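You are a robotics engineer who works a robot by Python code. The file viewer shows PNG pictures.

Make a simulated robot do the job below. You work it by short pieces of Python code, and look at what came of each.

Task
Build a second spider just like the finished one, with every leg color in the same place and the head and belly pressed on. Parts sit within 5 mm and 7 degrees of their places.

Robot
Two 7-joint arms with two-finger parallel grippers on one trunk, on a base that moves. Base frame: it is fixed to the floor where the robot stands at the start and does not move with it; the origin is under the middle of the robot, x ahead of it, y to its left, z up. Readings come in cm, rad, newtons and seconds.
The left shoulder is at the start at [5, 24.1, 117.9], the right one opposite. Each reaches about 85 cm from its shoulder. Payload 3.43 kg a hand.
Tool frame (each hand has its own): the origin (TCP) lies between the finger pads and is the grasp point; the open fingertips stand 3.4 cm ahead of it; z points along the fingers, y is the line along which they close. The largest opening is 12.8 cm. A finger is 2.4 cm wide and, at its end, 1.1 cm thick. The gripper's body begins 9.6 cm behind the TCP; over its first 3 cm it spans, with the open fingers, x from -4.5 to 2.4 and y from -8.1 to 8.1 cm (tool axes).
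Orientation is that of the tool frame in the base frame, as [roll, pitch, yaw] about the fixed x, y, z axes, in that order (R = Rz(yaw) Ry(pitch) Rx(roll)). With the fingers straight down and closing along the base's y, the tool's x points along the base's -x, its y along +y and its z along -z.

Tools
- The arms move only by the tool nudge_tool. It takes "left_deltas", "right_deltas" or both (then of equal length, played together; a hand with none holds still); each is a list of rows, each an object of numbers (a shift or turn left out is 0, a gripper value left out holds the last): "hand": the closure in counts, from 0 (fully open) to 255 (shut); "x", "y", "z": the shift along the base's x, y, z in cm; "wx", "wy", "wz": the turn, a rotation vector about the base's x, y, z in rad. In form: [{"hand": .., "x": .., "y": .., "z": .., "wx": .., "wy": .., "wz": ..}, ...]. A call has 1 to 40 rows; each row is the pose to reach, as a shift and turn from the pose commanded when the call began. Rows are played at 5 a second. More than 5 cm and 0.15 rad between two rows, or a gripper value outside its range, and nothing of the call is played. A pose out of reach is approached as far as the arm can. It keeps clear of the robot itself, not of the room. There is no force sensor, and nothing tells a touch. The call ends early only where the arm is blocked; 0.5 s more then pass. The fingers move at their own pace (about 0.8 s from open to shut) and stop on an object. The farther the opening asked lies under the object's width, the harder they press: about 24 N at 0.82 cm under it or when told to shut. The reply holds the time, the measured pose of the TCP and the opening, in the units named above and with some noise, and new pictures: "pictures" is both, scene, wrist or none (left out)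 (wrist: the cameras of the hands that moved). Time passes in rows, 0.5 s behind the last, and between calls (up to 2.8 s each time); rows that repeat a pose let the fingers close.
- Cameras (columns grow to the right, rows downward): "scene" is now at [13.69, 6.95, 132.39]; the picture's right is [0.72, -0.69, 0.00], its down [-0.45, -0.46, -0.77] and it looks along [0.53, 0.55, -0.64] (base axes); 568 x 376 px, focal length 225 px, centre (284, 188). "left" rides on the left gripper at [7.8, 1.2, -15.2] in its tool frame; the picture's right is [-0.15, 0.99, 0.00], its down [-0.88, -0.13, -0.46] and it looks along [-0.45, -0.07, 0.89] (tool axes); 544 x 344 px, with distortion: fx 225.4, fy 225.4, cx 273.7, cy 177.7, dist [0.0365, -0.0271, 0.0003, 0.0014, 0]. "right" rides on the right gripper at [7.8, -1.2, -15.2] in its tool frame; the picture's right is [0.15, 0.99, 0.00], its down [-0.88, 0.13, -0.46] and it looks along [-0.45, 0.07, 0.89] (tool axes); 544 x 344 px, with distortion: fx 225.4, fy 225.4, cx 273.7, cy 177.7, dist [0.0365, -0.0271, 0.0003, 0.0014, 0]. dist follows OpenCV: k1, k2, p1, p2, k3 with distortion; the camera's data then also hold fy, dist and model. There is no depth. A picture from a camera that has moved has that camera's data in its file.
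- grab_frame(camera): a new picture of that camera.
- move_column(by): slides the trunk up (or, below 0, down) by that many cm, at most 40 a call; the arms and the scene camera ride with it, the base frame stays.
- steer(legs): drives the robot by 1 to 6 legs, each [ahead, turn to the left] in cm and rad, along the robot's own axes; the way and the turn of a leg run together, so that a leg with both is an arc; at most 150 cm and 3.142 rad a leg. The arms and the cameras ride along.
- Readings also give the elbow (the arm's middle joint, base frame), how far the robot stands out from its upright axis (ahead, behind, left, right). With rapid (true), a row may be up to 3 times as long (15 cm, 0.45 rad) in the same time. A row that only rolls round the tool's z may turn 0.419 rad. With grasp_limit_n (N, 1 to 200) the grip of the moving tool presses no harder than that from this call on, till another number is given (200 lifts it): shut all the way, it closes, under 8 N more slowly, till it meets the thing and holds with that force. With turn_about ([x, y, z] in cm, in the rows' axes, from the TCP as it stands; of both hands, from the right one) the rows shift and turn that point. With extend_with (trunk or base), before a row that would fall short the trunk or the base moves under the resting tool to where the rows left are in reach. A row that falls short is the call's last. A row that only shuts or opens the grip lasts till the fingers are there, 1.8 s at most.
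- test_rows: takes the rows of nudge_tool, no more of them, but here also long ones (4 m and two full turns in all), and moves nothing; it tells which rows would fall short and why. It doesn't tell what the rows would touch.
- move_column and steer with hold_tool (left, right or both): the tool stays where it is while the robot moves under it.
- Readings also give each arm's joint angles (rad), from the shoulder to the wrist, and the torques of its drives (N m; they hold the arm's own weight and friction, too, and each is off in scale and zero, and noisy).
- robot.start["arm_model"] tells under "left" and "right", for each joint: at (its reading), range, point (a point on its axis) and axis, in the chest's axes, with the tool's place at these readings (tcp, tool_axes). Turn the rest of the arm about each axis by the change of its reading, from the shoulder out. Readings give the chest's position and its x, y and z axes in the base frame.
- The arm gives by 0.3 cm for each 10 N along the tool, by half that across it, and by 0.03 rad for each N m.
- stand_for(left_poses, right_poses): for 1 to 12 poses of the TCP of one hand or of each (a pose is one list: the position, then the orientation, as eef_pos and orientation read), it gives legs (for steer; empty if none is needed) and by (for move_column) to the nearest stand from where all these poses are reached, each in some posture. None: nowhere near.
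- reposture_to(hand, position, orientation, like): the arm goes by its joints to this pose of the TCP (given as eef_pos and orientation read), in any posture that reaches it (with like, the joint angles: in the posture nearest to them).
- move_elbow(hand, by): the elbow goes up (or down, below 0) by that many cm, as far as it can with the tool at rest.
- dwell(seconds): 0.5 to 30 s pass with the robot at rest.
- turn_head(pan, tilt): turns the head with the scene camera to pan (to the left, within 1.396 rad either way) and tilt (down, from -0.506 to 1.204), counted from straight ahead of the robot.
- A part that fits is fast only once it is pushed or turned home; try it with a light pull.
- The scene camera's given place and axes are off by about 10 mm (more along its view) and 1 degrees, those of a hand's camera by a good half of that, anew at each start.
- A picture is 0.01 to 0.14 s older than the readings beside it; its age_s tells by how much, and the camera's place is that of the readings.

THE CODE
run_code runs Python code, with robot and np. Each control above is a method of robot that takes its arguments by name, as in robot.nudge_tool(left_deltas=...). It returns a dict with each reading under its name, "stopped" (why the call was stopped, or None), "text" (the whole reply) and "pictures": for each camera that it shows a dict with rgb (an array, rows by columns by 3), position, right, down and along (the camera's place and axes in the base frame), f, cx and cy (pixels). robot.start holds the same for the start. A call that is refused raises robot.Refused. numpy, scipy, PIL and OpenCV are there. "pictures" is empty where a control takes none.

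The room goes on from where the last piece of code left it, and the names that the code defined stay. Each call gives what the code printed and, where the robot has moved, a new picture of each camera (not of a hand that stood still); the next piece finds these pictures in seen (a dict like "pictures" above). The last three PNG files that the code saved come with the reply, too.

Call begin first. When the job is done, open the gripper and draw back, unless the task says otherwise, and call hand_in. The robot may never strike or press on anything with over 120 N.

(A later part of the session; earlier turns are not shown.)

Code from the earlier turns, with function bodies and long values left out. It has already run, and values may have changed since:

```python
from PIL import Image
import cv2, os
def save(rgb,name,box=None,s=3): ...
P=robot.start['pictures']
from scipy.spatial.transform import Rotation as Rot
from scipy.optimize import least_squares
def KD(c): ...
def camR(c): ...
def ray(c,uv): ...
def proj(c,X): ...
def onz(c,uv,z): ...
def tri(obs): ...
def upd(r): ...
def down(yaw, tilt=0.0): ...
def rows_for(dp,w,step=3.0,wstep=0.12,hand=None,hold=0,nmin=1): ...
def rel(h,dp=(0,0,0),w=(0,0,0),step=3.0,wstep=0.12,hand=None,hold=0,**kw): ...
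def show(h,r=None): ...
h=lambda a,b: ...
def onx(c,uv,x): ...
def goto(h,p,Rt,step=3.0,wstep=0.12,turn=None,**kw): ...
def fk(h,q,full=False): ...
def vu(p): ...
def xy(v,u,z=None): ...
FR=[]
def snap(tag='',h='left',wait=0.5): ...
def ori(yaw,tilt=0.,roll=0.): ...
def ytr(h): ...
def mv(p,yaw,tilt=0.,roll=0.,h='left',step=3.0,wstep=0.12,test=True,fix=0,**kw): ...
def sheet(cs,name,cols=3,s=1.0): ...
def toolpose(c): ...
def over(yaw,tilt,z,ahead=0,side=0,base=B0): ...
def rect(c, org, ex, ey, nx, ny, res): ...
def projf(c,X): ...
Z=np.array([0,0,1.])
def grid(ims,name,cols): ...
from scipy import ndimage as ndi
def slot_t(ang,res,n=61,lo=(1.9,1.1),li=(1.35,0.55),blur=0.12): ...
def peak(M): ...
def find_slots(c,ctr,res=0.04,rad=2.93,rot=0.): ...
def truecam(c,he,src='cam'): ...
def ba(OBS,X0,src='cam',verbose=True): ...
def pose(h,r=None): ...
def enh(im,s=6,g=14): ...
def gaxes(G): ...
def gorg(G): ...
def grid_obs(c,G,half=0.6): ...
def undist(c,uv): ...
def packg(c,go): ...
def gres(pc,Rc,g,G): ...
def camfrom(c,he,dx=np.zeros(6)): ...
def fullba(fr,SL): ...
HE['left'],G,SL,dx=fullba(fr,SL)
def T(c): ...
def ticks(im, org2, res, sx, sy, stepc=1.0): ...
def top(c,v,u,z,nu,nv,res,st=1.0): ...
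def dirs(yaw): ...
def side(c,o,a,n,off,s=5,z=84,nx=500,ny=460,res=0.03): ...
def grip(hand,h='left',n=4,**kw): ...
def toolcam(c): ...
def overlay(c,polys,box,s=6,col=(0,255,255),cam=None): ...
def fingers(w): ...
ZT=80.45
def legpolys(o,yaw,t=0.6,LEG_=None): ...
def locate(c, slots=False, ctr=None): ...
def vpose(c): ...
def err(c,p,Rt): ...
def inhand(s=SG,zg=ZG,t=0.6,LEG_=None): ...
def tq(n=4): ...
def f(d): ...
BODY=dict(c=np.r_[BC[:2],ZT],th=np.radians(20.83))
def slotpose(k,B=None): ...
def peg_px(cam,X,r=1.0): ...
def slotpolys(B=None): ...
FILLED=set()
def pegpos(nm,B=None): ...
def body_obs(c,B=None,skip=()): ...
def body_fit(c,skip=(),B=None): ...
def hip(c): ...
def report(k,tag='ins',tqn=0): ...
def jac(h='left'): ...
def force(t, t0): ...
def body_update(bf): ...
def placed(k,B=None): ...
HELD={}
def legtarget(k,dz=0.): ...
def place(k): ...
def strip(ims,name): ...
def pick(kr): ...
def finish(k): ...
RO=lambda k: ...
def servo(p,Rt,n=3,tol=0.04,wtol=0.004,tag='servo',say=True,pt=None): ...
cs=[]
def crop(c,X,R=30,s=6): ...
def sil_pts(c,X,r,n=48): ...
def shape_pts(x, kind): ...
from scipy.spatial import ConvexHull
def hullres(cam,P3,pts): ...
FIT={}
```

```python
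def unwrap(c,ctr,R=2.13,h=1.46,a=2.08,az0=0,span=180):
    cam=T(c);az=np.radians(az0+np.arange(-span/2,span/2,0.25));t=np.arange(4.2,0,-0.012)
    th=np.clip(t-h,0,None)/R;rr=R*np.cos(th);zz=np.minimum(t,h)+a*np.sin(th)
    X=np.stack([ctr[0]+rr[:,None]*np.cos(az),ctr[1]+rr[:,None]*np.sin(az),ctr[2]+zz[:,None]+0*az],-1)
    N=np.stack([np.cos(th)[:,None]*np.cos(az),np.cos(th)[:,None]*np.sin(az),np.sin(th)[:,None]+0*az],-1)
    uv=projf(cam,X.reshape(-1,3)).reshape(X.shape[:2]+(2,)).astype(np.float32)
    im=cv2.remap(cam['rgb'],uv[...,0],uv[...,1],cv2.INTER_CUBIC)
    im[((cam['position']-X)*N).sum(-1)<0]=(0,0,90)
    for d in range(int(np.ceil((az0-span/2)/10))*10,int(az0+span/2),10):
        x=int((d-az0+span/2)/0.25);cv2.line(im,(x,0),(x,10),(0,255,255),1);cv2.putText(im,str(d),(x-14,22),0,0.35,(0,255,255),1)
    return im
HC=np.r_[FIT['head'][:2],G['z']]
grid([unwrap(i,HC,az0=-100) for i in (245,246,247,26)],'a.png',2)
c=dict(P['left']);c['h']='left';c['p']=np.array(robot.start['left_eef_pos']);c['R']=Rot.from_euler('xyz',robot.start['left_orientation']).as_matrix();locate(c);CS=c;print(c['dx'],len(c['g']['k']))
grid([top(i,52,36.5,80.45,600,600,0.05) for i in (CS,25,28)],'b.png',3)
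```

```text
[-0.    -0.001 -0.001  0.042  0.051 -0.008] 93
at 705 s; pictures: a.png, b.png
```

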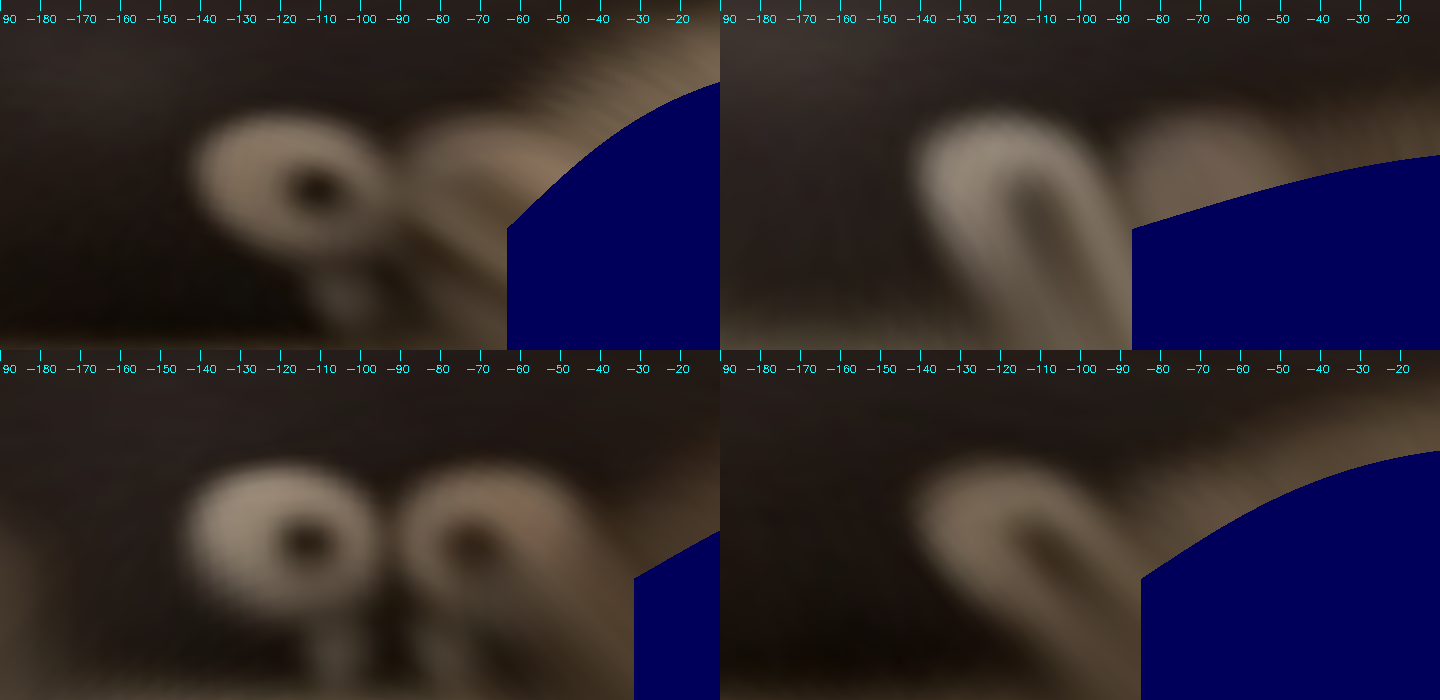

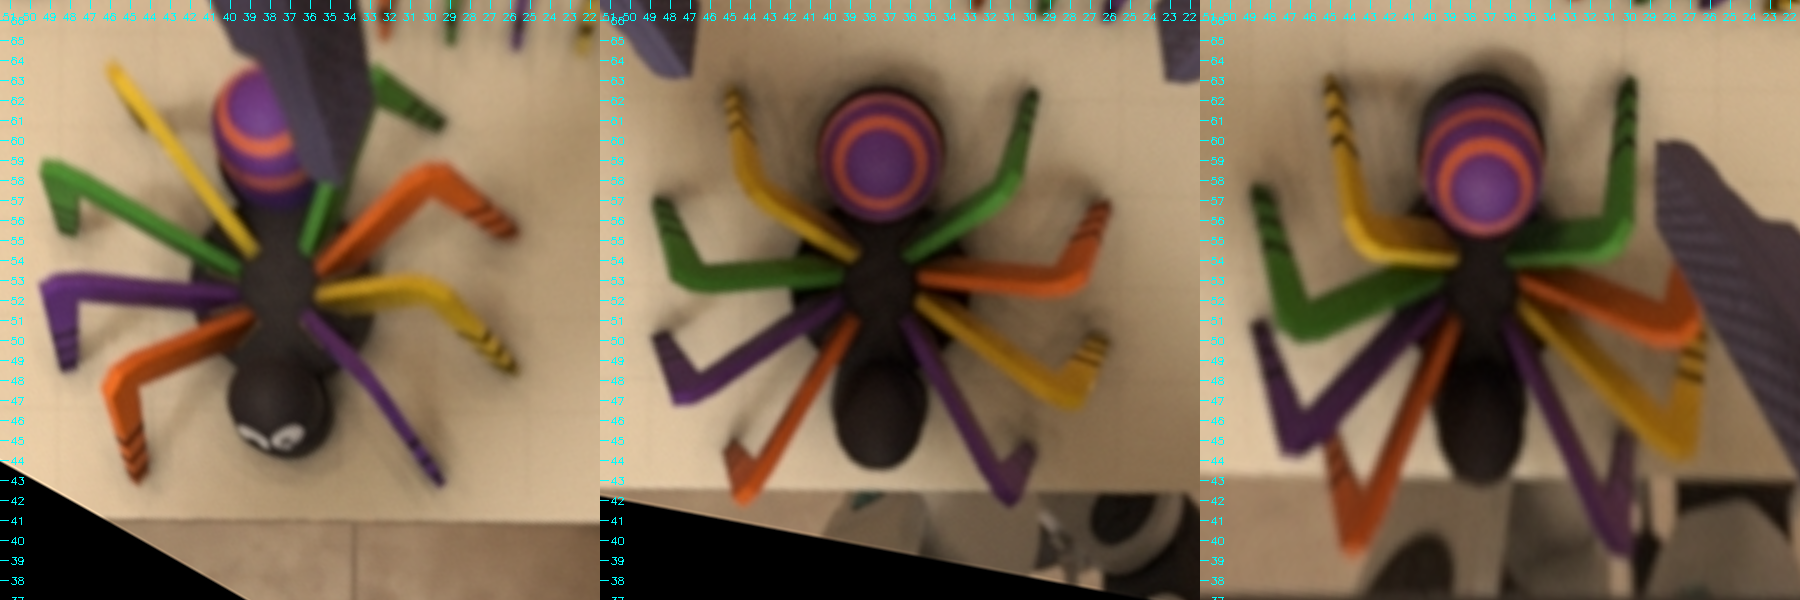

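```python
MODEL=dict(c=xy(52.75,37.45,ZT),th=0.361)
def dome_outline(cam,nm,base):
    x=FIT[nm].copy();x[:2]=base[:2];x[2]-=0.04;x[5]=x[2];P3=shape_pts(x,nm)+Z*(base[2]-G['z']);uv=projf(cam,P3);return uv[ConvexHull(uv).vertices]
def full_overlay(c,B,s=5,R=None,domes=('head','belly'),cam=None):
    cam=cam or T(c);polys=sum([placed(k,B) for k in range(8)],[])
    uv=projf(cam,np.vstack(polys));box=(int(max(0,uv[:,0].min()-15)),int(max(0,uv[:,1].min()-15)),int(min(544,uv[:,0].max()+15)),int(min(344,uv[:,1].max()+15)))
    im=overlay(c,polys,box,s,cam=cam)
    for nm in domes:
        H=dome_outline(cam,nm,pegpos(nm,B)-Z*0.965)
        cv2.polylines(im,[np.round(((H-box[:2]+.5)*s-.5)*16).astype(np.int32)],True,(0,255,0),1,cv2.LINE_AA,4)
    return im
strip([full_overlay(FR[25],MODEL),full_overlay(CS,MODEL)],'a.png')
strip([full_overlay(FR[26],MODEL),full_overlay(FR[2],MODEL)],'c.png')
Image.fromarray(unwrap(CS,pegpos('head',MODEL)-Z*0.965,az0=-160)).save('b.png');print(np.degrees(MODEL['th'])-180,np.degrees(BODY['th'])-180)
```

```text
-159.31622359577727 -158.99242309580794
at 705 s; pictures: a.png, b.png
```

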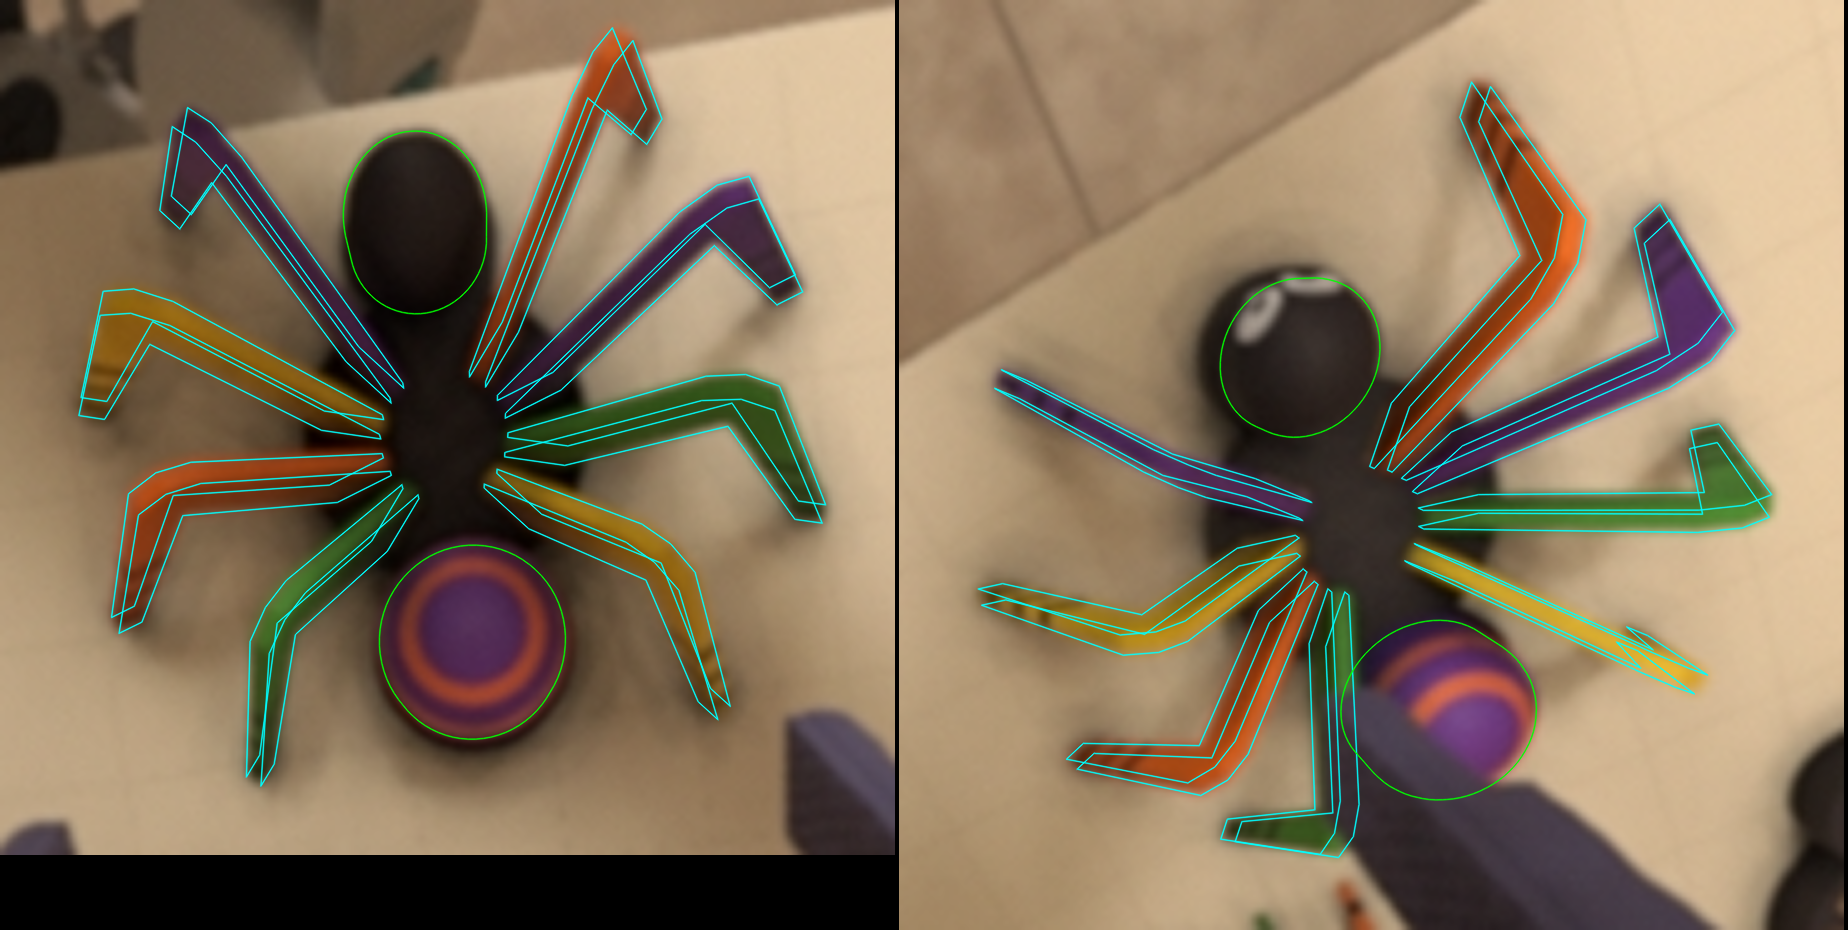

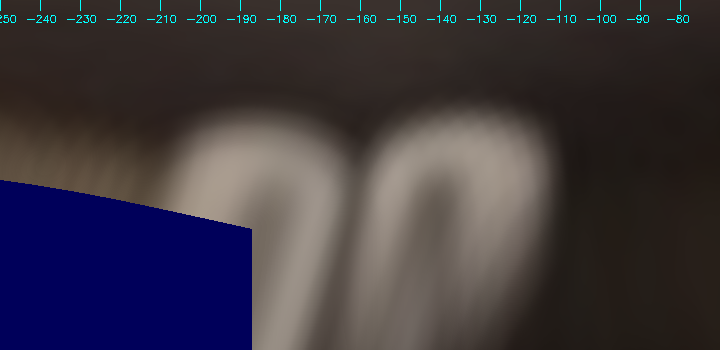

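```python
PY=BODY['th']-np.pi/2
mv(xy(80,35,99),PY)
res_=[]
for d,yaw in ((0,PY),(3,PY+0.5),(-3,PY)):
    mv(BODY['c']+dirs(BODY['th'])[0]*d+dirs(yaw)[0]*3+Z*15,yaw)
    c=snap('body');locate(c);bf=body_fit(c);print(bf);res_.append(bf[0])
body_update([np.mean(res_,0)]);print(BODY)
im0=full_overlay(c,BODY,4,domes=())
def hv(w): return int(round(255*(1-w/12.8)))
BP=np.r_[FIT['belly'][:2],G['z']];ZB=3.85
by_=0.0
mv(np.r_[BODY['c'][:2],99],PY)
mv(BP+Z*20,by_);print(grip(hv(7.4)))
mv(BP+Z*(ZB+5.5),by_,step=2)
c=servo(BP+Z*(ZB+5.5),ori(by_),2,tol=0.08)
rel('left',(0,0,-5.5),step=0.8)
c=servo(BP+Z*ZB,ori(by_),4,tol=0.06);show('left')
def dome_over(c,nm,base,box=(190,90,360,250),s=5,cam=None,extra=[]):
    cam=cam or T(c);im=overlay(c,extra,box,s,cam=cam);H=dome_outline(cam,nm,base)
    cv2.polylines(im,[np.round(((H-box[:2]+.5)*s-.5)*16).astype(np.int32)],True,(0,255,0),1,cv2.LINE_AA,4);return im
strip([im0,dome_over(c,'belly',BP)],'a.png')
```

```text
(array([0.038, 0.008, 0.001]), ['head', 'belly'], 0.1204575218425911)
(array([ 0.01 , -0.015,  0.002]), ['head', 'belly'], 0.13573054555682992)
(array([0.019, 0.011, 0.002]), ['head', 'belly'], 0.44433489643769997)
{'c': array([54.424, 75.897, 80.45 ]), 'th': np.float64(0.368143687186033)}
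7.42
  err(tool axes) [ 0.077 -0.163  0.155] [-0.005  0.005  0.004] n 83
  err(tool axes) [ 0.01  -0.042 -0.03 ] [-0.005  0.006  0.004] n 82
  err(tool axes) [ 0.06  -0.068 -0.155] [-0.005  0.006  0.004] n 56
  err(tool axes) [-0.041 -0.065  0.004] [-0.005  0.006  0.004] n 55
  err(tool axes) [-0.102  0.077 -0.004] [-0.005  0.006  0.004] n 58
  err(tool axes) [-0.006  0.047  0.099] [-0.005  0.006  0.004] n 57
  err(tool axes) [-0.013  0.053 -0.009] [-0.005  0.006  0.004] n 57
left [69.84 56.71 81.91] [-3.138  0.005 -3.138] w 7.42 q [ 1.058  1.22  -1.255  1.335  1.445 -1.36   0.555] elb [43.82, 70.43, 111.82]
at 728 s; pictures: scene, left, a.png
```

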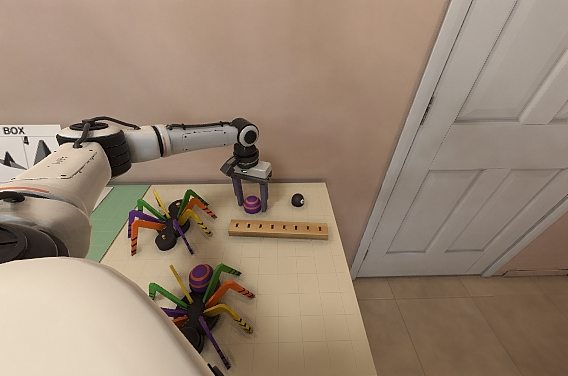

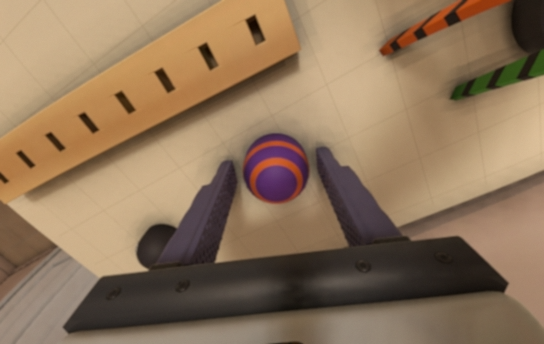

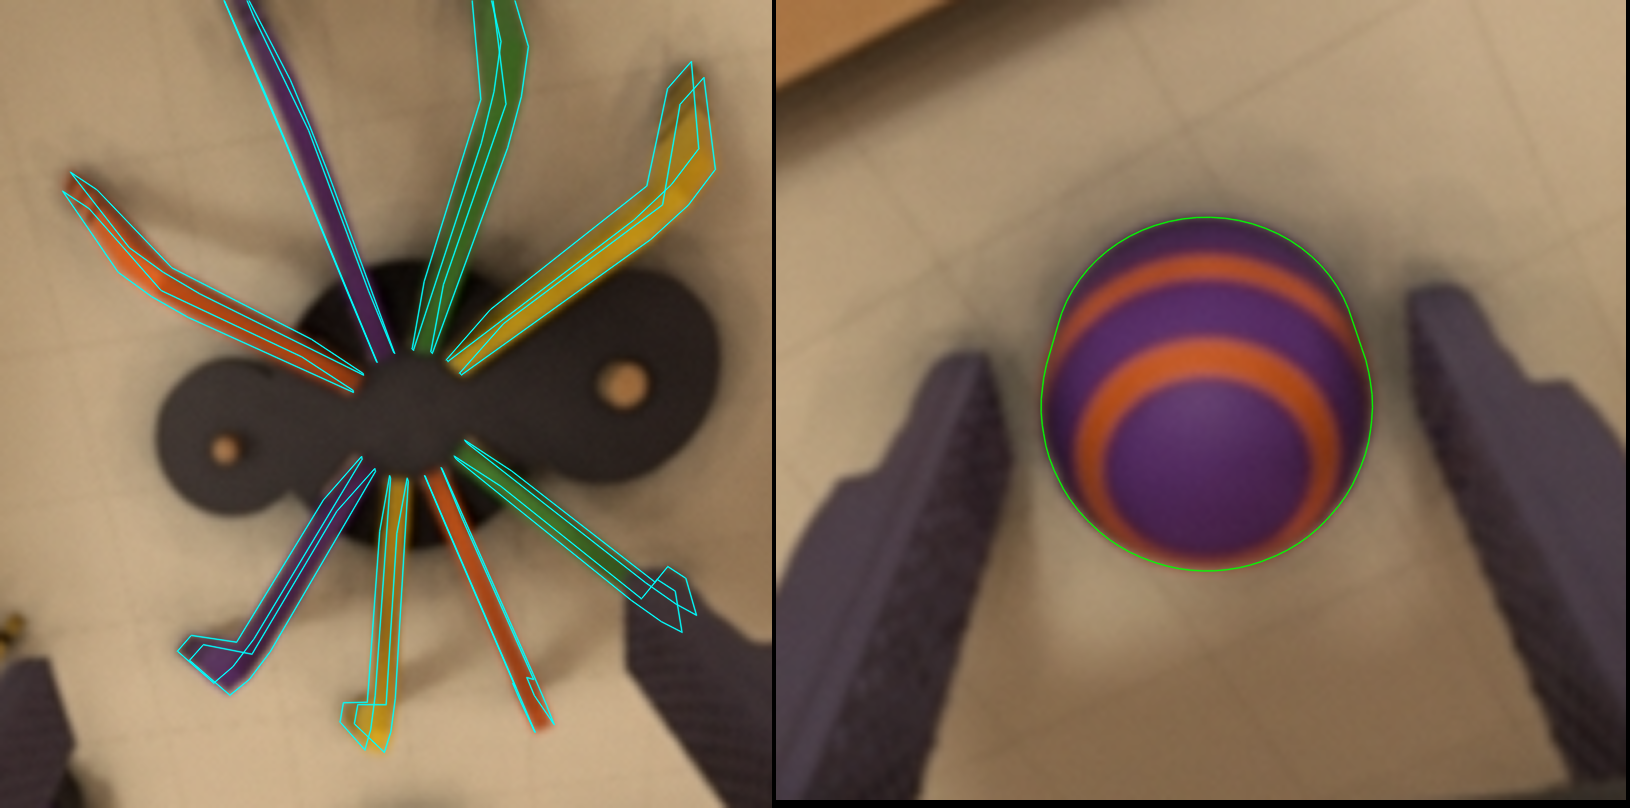

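```python
cref=c
def inhand_shift(cref,c,o,zrel,rad,chan):
    # shift (tool x,y) of the held dome between two pictures, on the plane zrel above its base
    res=0.03;n=int(2*rad/res)|1;ims=[]
    for q,m in ((cref,n),(c,n+40)):
        im=rect(toolcam(q),np.array(o)-[0,0,zrel],[1,0,0],[0,1,0],m,m,res).astype(np.float32);ims.append(chan(im))
    jj,ii=np.meshgrid(np.arange(n)-n//2,np.arange(n)-n//2);mask=(np.hypot(jj,ii)*res<rad).astype(np.float32)
    dx,dy,s=peak(np.nan_to_num(cv2.matchTemplate(ims[1],ims[0],cv2.TM_CCOEFF_NORMED,mask=mask)))
    return np.array([(dx-20)*res,(dy-20)*res,0]),s
och=lambda im:(im[...,0]-im[...,2])/(im.sum(-1)+20)
p,Rv=vpose(cref);O0=Rv.inv().apply(BP-p);print('belly base in tool',O0)
print(grip(255,n=8));c=snap('gb');locate(c);print(inhand_shift(cref,c,O0,3.6,2.1,och),vpose(c)[0]-p)
rel('left',(0,0,2),step=0.5);rel('left',(0,0,14),step=2.5)
c=snap('gb');sh=inhand_shift(cref,c,O0,3.6,2.1,och);print(sh,c['w'])
HELD['o']=O0+sh[0];print(HELD['o'])
def tool_dome(c,nm,o):
    # outline of the held dome, in the tool frame
    x=FIT[nm].copy();x[:2]=0;x[2]-=0.04;x[5]=x[2];P3=shape_pts(x,nm)-Z*G['z'];P3=P3*[1,1,-1]+o
    uv=projf(toolcam(c),P3);H=uv[ConvexHull(uv).vertices];box=(190,90,360,250);s=5
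    im=overlay(c,[],box,s,cam=toolcam(c));cv2.polylines(im,[np.round(((H-box[:2]+.5)*s-.5)*16).astype(np.int32)],True,(0,255,0),1,cv2.LINE_AA,4);return im
Image.fromarray(tool_dome(c,'belly',HELD['o'])).save('a.png')
```

```text
belly base in tool [0.011 0.071 3.84 ]
5.66
(array([-0.035, -0.04 ,  0.   ]), np.float32(0.99850196)) [-0.02   0.069  0.   ]
(array([-0.037, -0.039,  0.   ]), np.float32(0.9980951)) 5.66
[-0.027  0.032  3.84 ]
at 735 s; pictures: scene, left, a.png
```

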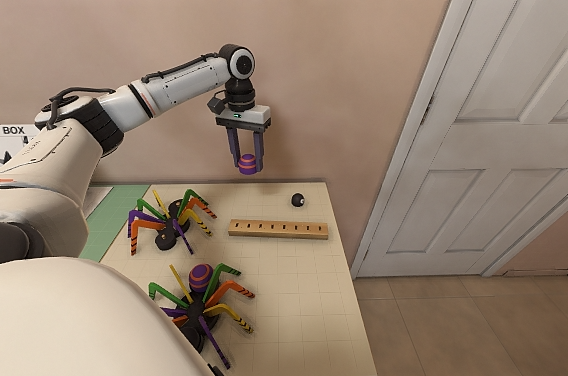

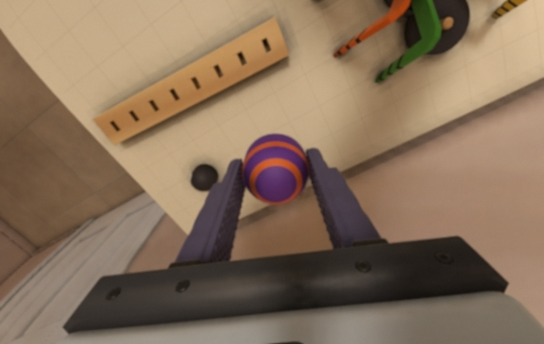

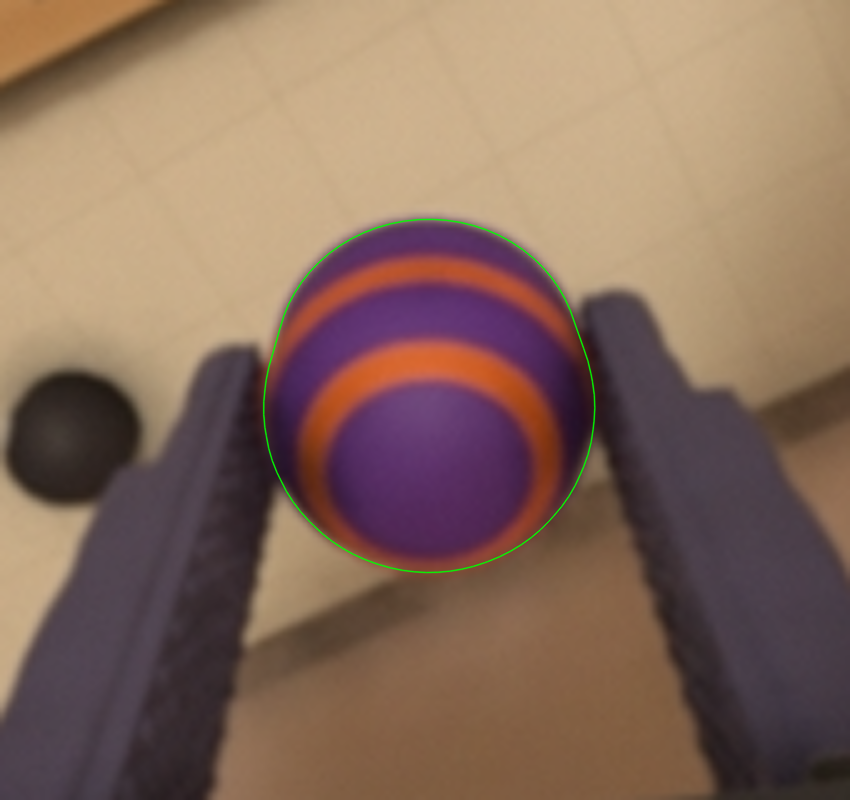

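```python
PY=BODY['th']-np.pi/2
def dtarget(nm,dz,yaw): return pegpos(nm)-Z*0.965-ori(yaw).apply(HELD['o'])+Z*dz
def dreport(nm,yaw,t0=None):
    c=snap('dome');locate(c);dp,w=err(c,dtarget(nm,0,yaw),ori(yaw));A=ori(yaw).as_matrix()
    dp=dp+np.cross(w,A@HELD['o'])
    ob=[(k,np.round(X-pegpos(k),2)[:2]) for k,X in body_obs(c,skip=(nm,))]
    F=force(tq(4),t0) if t0 is not None else None
    print(c['i'],'dz %.2f'%-dp[2],'xy',(dp@A)[:2],'w',w@A,'shift',inhand_shift(cref,c,O0,*TRK)[0][:2],ob,'F',F)
    return c,-dp[2],F
TRK=(3.6,2.1,och)
assert mv(dtarget('belly',13.5,PY),PY)
assert mv(dtarget('belly',8.5,PY),PY,step=2)
c=servo(dtarget('belly',8.5,PY),ori(PY),2,tol=0.08,pt=HELD['o']);print(body_fit(c));ca=c
rel('left',(0,0,-4),step=1.0)
c=servo(dtarget('belly',4.5,PY),ori(PY),1,tol=0.1,pt=HELD['o'])
rel('left',(0,0,-3.1),step=0.6)
c=servo(dtarget('belly',1.4,PY),ori(PY),6,tol=0.05,pt=HELD['o']);show('left')
c,dz,_=dreport('belly',PY)
strip([overlay(q,sum([placed(k) for k in range(8)],[]),(120,40,360,250),4) for q in (ca,c)],'a.png')
```

```text
err(tool axes) [-0.113 -0.03  -0.034] [-0.003  0.001 -0.001] n 93
  err(tool axes) [-0.017 -0.028 -0.047] [-0.003  0.001 -0.001] n 91
None
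  err(tool axes) [ 0.124 -0.052  0.076] [-0.003  0.    -0.001] n 66
  err(tool axes) [ 0.008  0.024 -0.073] [-0.002  0.    -0.001] n 69
  err(tool axes) [-0.057  0.04  -0.097] [-0.002  0.001 -0.001] n 49
  err(tool axes) [ 0.092 -0.017 -0.012] [-0.002  0.    -0.001] n 50
  err(tool axes) [-0.024 -0.019 -0.03 ] [-0.002  0.    -0.001] n 49
left [60.62 78.52 85.68] [-3.139  0.     1.937] w 5.66 q [ 1.131  1.745 -1.482  1.4    1.71  -1.246 -1.117] elb [32.41, 79.0, 118.82]
269 dz 1.37 xy [-0.015 -0.017] w [-0.002 -0.    -0.001] shift [-0.042 -0.031] [('head', array([-0.04, -0.03]))] F None
at 748 s; pictures: scene, left, a.png
```

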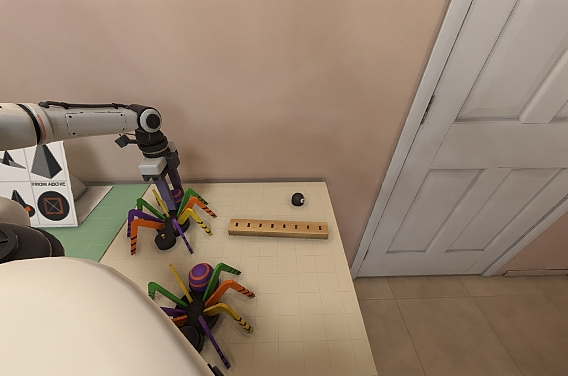

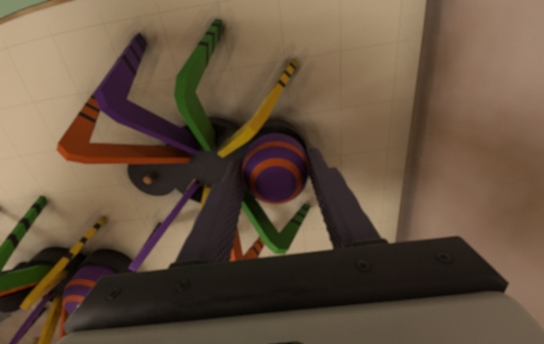

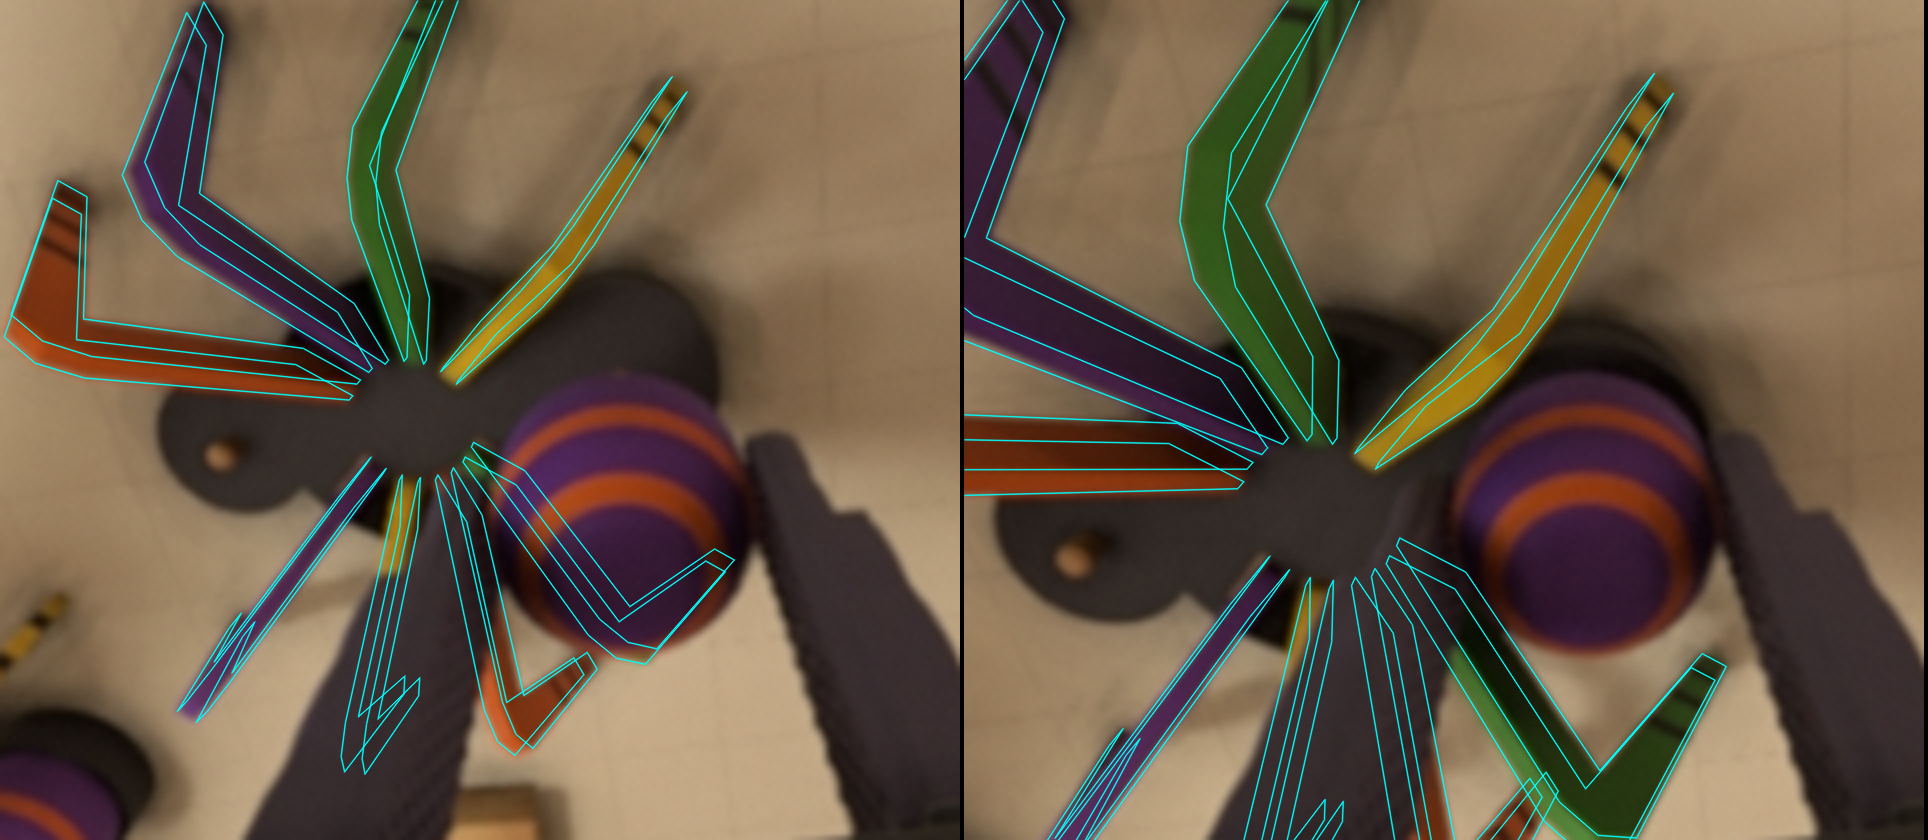

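```python
t0=tq(8);cmd=dz
for goal in (1.05,0.8,0.55,0.3,0.05,-0.2):
    rel('left',(0,0,goal-cmd),step=0.15,hold=1);cmd=goal;print('cmd',cmd)
    c,dz,F=dreport('belly',PY,t0)
    if abs(F[2])>9: break
Image.fromarray(overlay(c,sum([placed(k) for k in (0,7)],[]),(120,40,360,250),4)).save('a.png')
```

```text
cmd 1.05
270 dz 1.05 xy [-0.028  0.056] w [-0.003  0.    -0.001] shift [-0.043 -0.033] [('head', array([-0.04, -0.04]))] F [ 0.063 -0.005 -0.175]
cmd 0.8
271 dz 0.89 xy [-0.019  0.032] w [-0.002 -0.    -0.001] shift [-0.043 -0.033] [('head', array([-0.06, -0.05]))] F [-0.586 -0.043  0.453]
cmd 0.55
272 dz 0.65 xy [-0.026  0.033] w [-0.002 -0.    -0.001] shift [-0.043 -0.034] [('head', array([-0.07, -0.06]))] F [-0.332  0.064  0.175]
cmd 0.3
273 dz 0.44 xy [-0.03   0.018] w [-0.002 -0.    -0.001] shift [-0.043 -0.034] [('head', array([-0.08, -0.06]))] F [-0.647  0.049  0.553]
cmd 0.05
274 dz 0.22 xy [-0.028  0.008] w [-0.003  0.    -0.001] shift [-0.042 -0.034] [('head', array([-0.04, -0.06]))] F [-0.402  0.128  0.344]
cmd -0.2
275 dz 0.01 xy [0.009 0.006] w [-0.004  0.002 -0.001] shift [-0.032 -0.032] [('head', array([-0.06, -0.03]))] F [-0.239  0.589 -3.352]
at 771 s; pictures: scene, left, a.png
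```

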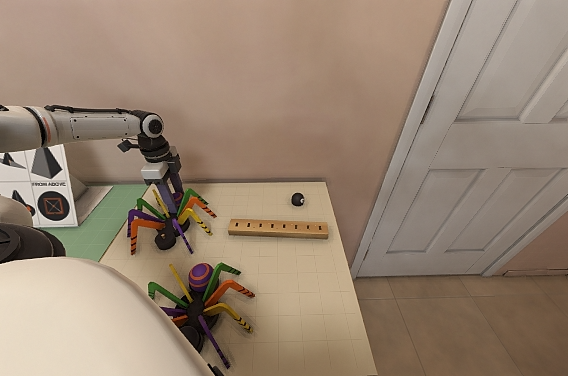

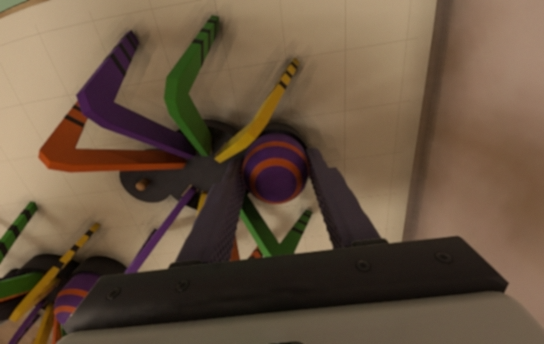

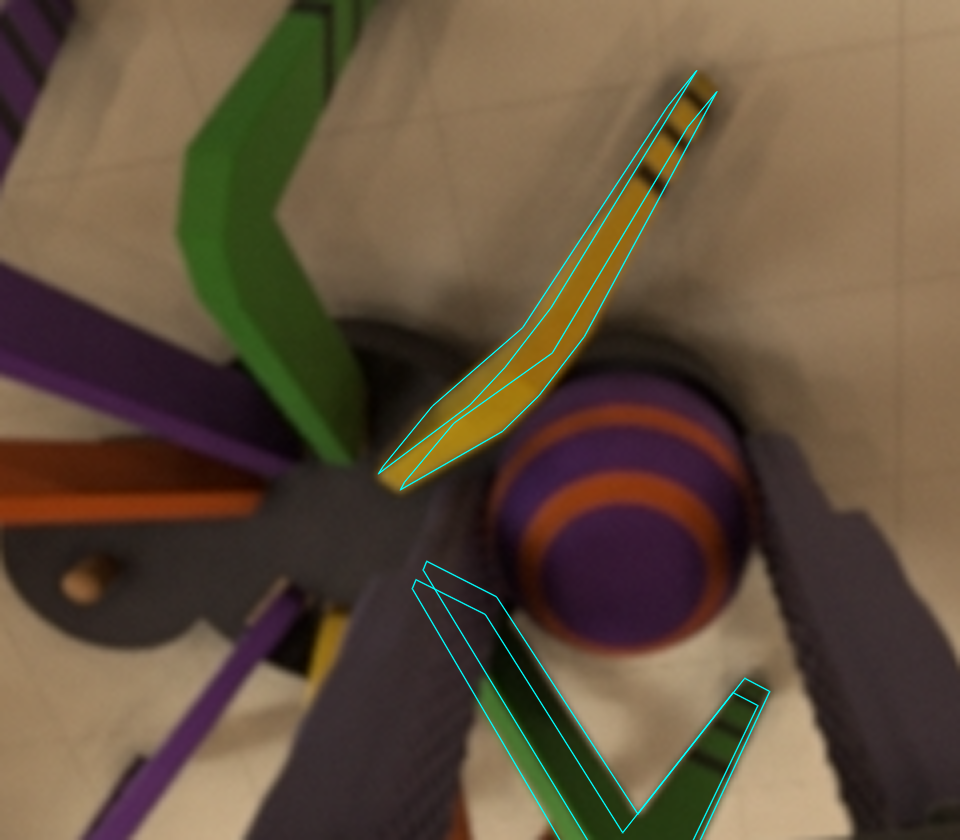

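```python
for goal in (-0.4,-0.6,-0.8,-1.0):
    rel('left',(0,0,goal-cmd),step=0.15,hold=2);cmd=goal;print('cmd',cmd)
    c,dz,F=dreport('belly',PY,t0)
    if abs(F[2])>19: break
cp=c
for goal in (-0.05,0.15,0.35):
    rel('left',(0,0,goal-cmd),step=0.15,hold=2);cmd=goal;print('cmd',cmd)
    c,dz,F=dreport('belly',PY,t0)
strip([overlay(q,sum([placed(k) for k in (0,6,7)],[]),(110,40,350,250),4) for q in (cp,c)],'a.png')
```

```text
cmd -0.4
276 dz 0.01 xy [0.013 0.004] w [-0.003  0.     0.   ] shift [-0.03  -0.033] [('head', array([-0.05, -0.04]))] F [ 0.669 -0.103 -6.856]
cmd -0.6
277 dz 0.01 xy [0.02  0.007] w [-0.002  0.     0.002] shift [-0.026 -0.03 ] [('head', array([-0.08, -0.04]))] F [ 0.344 -0.106 -7.902]
cmd -0.8
278 dz -0.01 xy [ 0.021 -0.005] w [0.    0.    0.004] shift [-0.027 -0.021] [('head', array([-0.07, -0.06]))] F [  1.364   0.083 -13.835]
cmd -1.0
279 dz -0.08 xy [0.033 0.004] w [0.005 0.003 0.004] shift [-0.073 -0.013] [('head', array([-0.08, -0.04]))] F [ -0.767   0.723 -14.972]
cmd -0.05
280 dz -0.05 xy [ 0.006 -0.006] w [ 0.001  0.002 -0.   ] shift [-0.062 -0.034] [('head', array([-0.11,  0.06]))] F [0.345 0.053 3.162]
cmd 0.15
281 dz 0.19 xy [ 0.004 -0.032] w [0.001 0.002 0.   ] shift [-0.04  -0.072] [('head', array([-0.14,  0.17]))] F [-1.095 -0.22   4.389]
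cmd 0.35
282 dz 0.29 xy [ 0.001 -0.104] w [ 0.001  0.002 -0.   ] shift [-0.029 -0.093] [('head', array([-0.09,  0.24]))] F [-0.267  0.06   3.759]
at 796 s; pictures: scene, a.png
```

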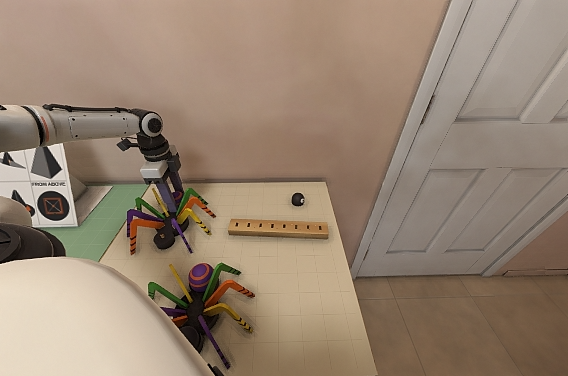

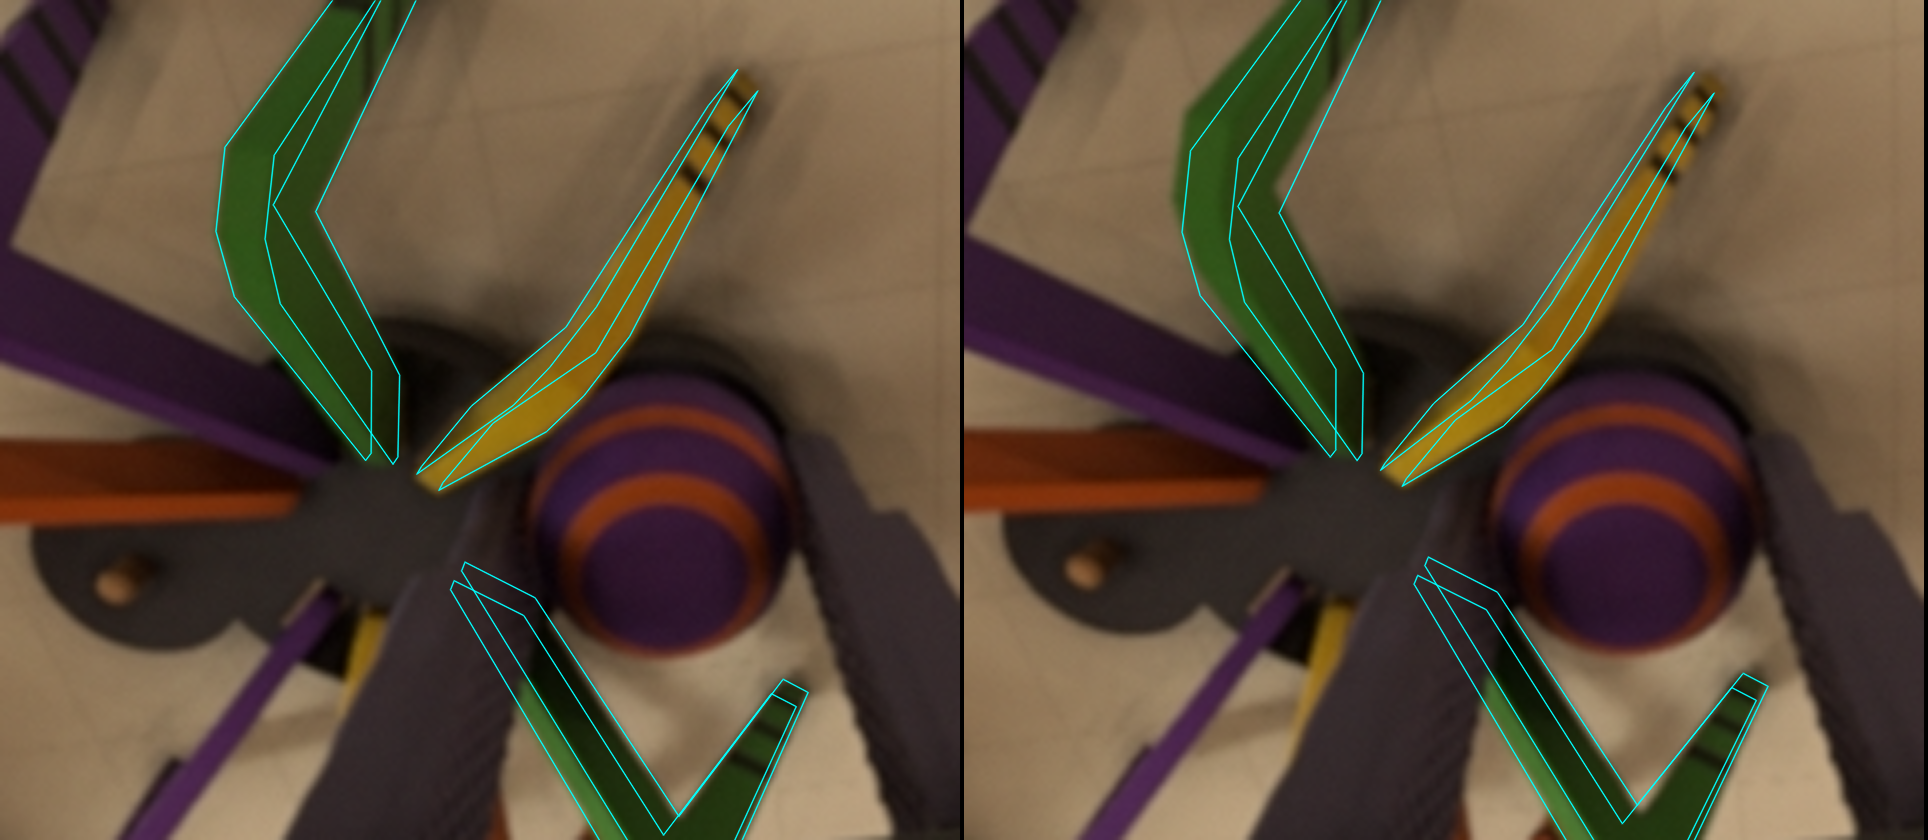

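```python
for goal in (-0.1,-0.7,-0.15):
    rel('left',(0,0,goal-cmd),step=0.12,hold=2);cmd=goal;print('cmd',cmd)
    c,dz,F=dreport('belly',PY,t0)
print(grip(hv(6.25),n=5))
c,dz,F=dreport('belly',PY,t0)
rel('left',(0,0,3),step=0.5);rel('left',(0,0,10),step=2)
FILLED.add('belly')
mv(BODY['c']+dirs(PY)[0]*3+Z*17,PY);grip(0)
c=snap('afterbelly');locate(c);print([(k,X-pegpos(k)) for k,X in body_obs(c)])
Image.fromarray(full_overlay(c,BODY,5,domes=('belly',))).save('a.png')
```

```text
cmd -0.1
283 dz -0.07 xy [ 0.042 -0.017] w [-0.008 -0.     0.002] shift [ 0.009 -0.053] [('head', array([-0.17,  0.28]))] F [-2.689  0.049  1.967]
cmd -0.7
284 dz -0.09 xy [0.045 0.001] w [0.002 0.    0.004] shift [ 0.006 -0.022] [('head', array([-0.21,  0.27]))] F [-0.502  0.723 -9.144]
cmd -0.15
285 dz -0.10 xy [-0.     0.053] w [0.    0.002 0.001] shift [ 0.    -0.025] [('head', array([-0.29,  0.34]))] F [0.305 0.435 2.271]
6.25
286 dz -0.11 xy [0.017 0.042] w [-0.008  0.001 -0.   ] shift [ 0.019 -0.028] [('head', array([-0.25,  0.44]))] F [-0.8    0.178  0.336]
[('head', array([-0.187,  0.454,  0.   ]))]
at 819 s; pictures: scene, left, a.png
```

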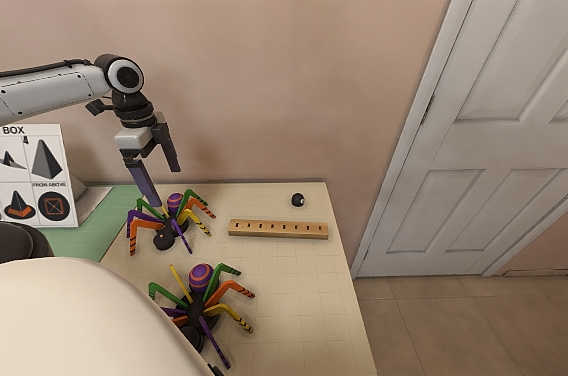

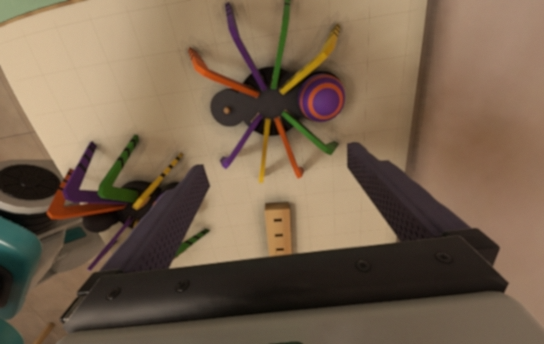

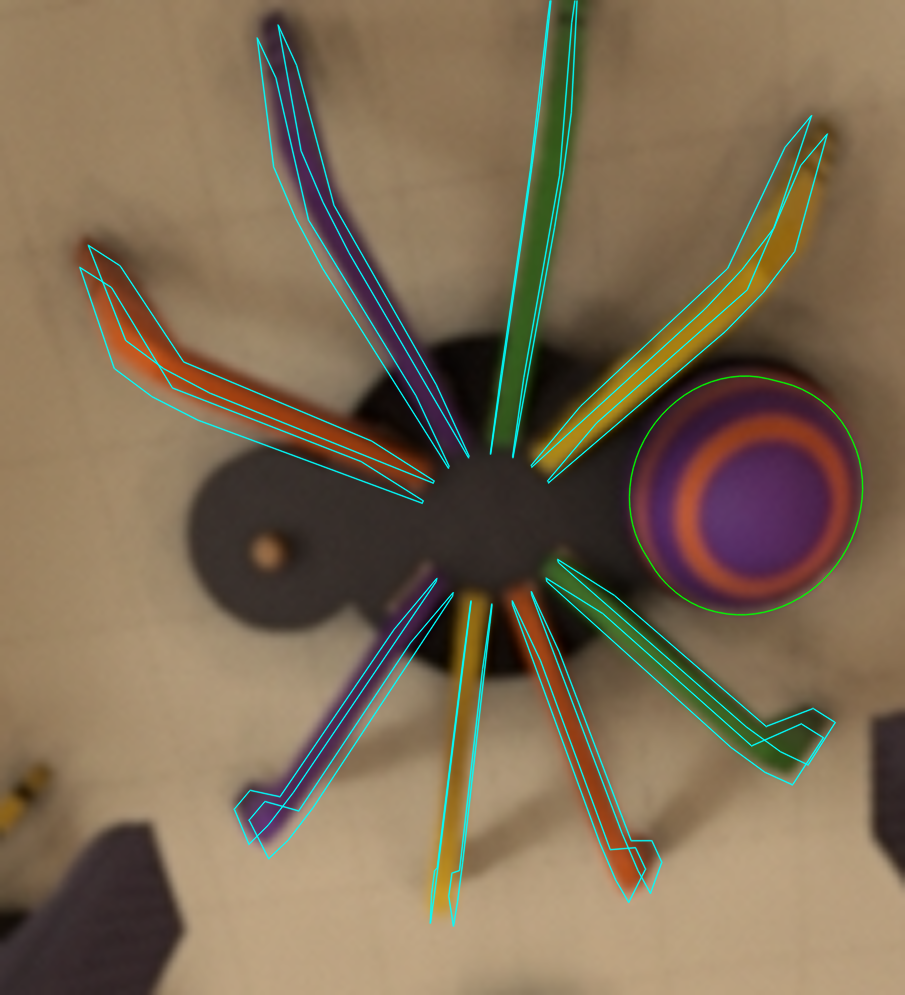

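```python
def ring_px(c,X):
    cam=T(c);res=0.03;n=181
    im=rect(cam,X,[1,0,0],[0,1,0],n,n,res).astype(np.float32);s=och(im)
    a=np.arange(60)*2*np.pi/60;t=np.arange(1.1,2.3,0.02);ctr=np.zeros(2)
    for it in range(3):
        pts=[]
        for k in a:
            p=ctr+t[:,None]*[np.cos(k),np.sin(k)];v=ndi.map_coordinates(s,[p[:,1]/res+90,p[:,0]/res+90],order=1)
            g=ndi.gaussian_filter1d(v,3,order=1);j=np.argmax(g[:45])
            if 1<j<43: pts.append(p[j])
        pts=np.array(pts);f=least_squares(lambda x:np.linalg.norm(pts-x[:2],axis=1)-x[2],[0,0,1.6],loss='cauchy',f_scale=0.04);ctr=f.x[:2]
    return projf(cam,np.array(X)+[ctr[0],ctr[1],0])[0],f.x[2]
def measure_body(cs):
    X=pegpos('belly')+Z*(4.1-0.965)
    for it in range(3): X,e=tri([(T(c),ring_px(c,X)[0]) for c in cs])
    print('ring',X,e,ring_px(cs[0],X)[1])
    ob=[(T(c),peg_px(T(c),pegpos('head'),1.4)) for c in cs];ob=[o for o in ob if o[1] is not None]
    Hs=np.array([onz(o[0],o[1],ZT+0.96) for o in ob]);print('peg',Hs);H=np.median(Hs,0)
    d=(X-H)[:2];th=np.arctan2(d[1],d[0]);print('dist',np.linalg.norm(d))
    return dict(c=np.r_[H[:2]+6.0*dirs(th)[0][:2],ZT],th=th),X
cs=[c]
for d,yaw,ah in ((-4,PY,2),(0,0.33,3),(-2,1.9,3)):
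    mv(BODY['c']+dirs(BODY['th'])[0]*d+dirs(yaw)[0]*ah+Z*15,yaw)
    c=snap('body');locate(c);cs.append(c)
B2,RINGX=measure_body(cs);print(B2,BODY);BODY.update(B2)
strip([full_overlay(q,BODY,4,domes=('belly',)) for q in cs[2:]],'a.png')
# the same ring on the finished spider
X=pegpos('belly',MODEL)+Z*(4.1-0.965)
for it in range(3): X,e=tri([(T(i),ring_px(FR[i],X)[0]) for i in (25,28,27,7)])
print('model ring',X,e)
```

```text
ring [60.632 78.392 84.443] [[-0.1, 0.0], [-0.1, -0.1], [-0.1, 0.1], [-0.1, 0.0]] 1.5511408051064752
peg [[48.637 74.192 81.41 ]
 [48.636 74.197 81.41 ]
 [48.629 74.247 81.41 ]
 [48.628 74.194 81.41 ]]
dist 12.71192999091894
{'c': array([54.296, 76.176, 80.45 ]), 'th': np.float64(0.3364054288366733)} {'c': array([54.424, 75.897, 80.45 ]), 'th': np.float64(0.368143687186033)}
model ring [41.918 56.333 84.525] [[-0.1, -0.0], [-0.0, 0.1], [0.1, 0.2], [-0.6, 0.2]]
at 828 s; pictures: scene, left, a.png
```

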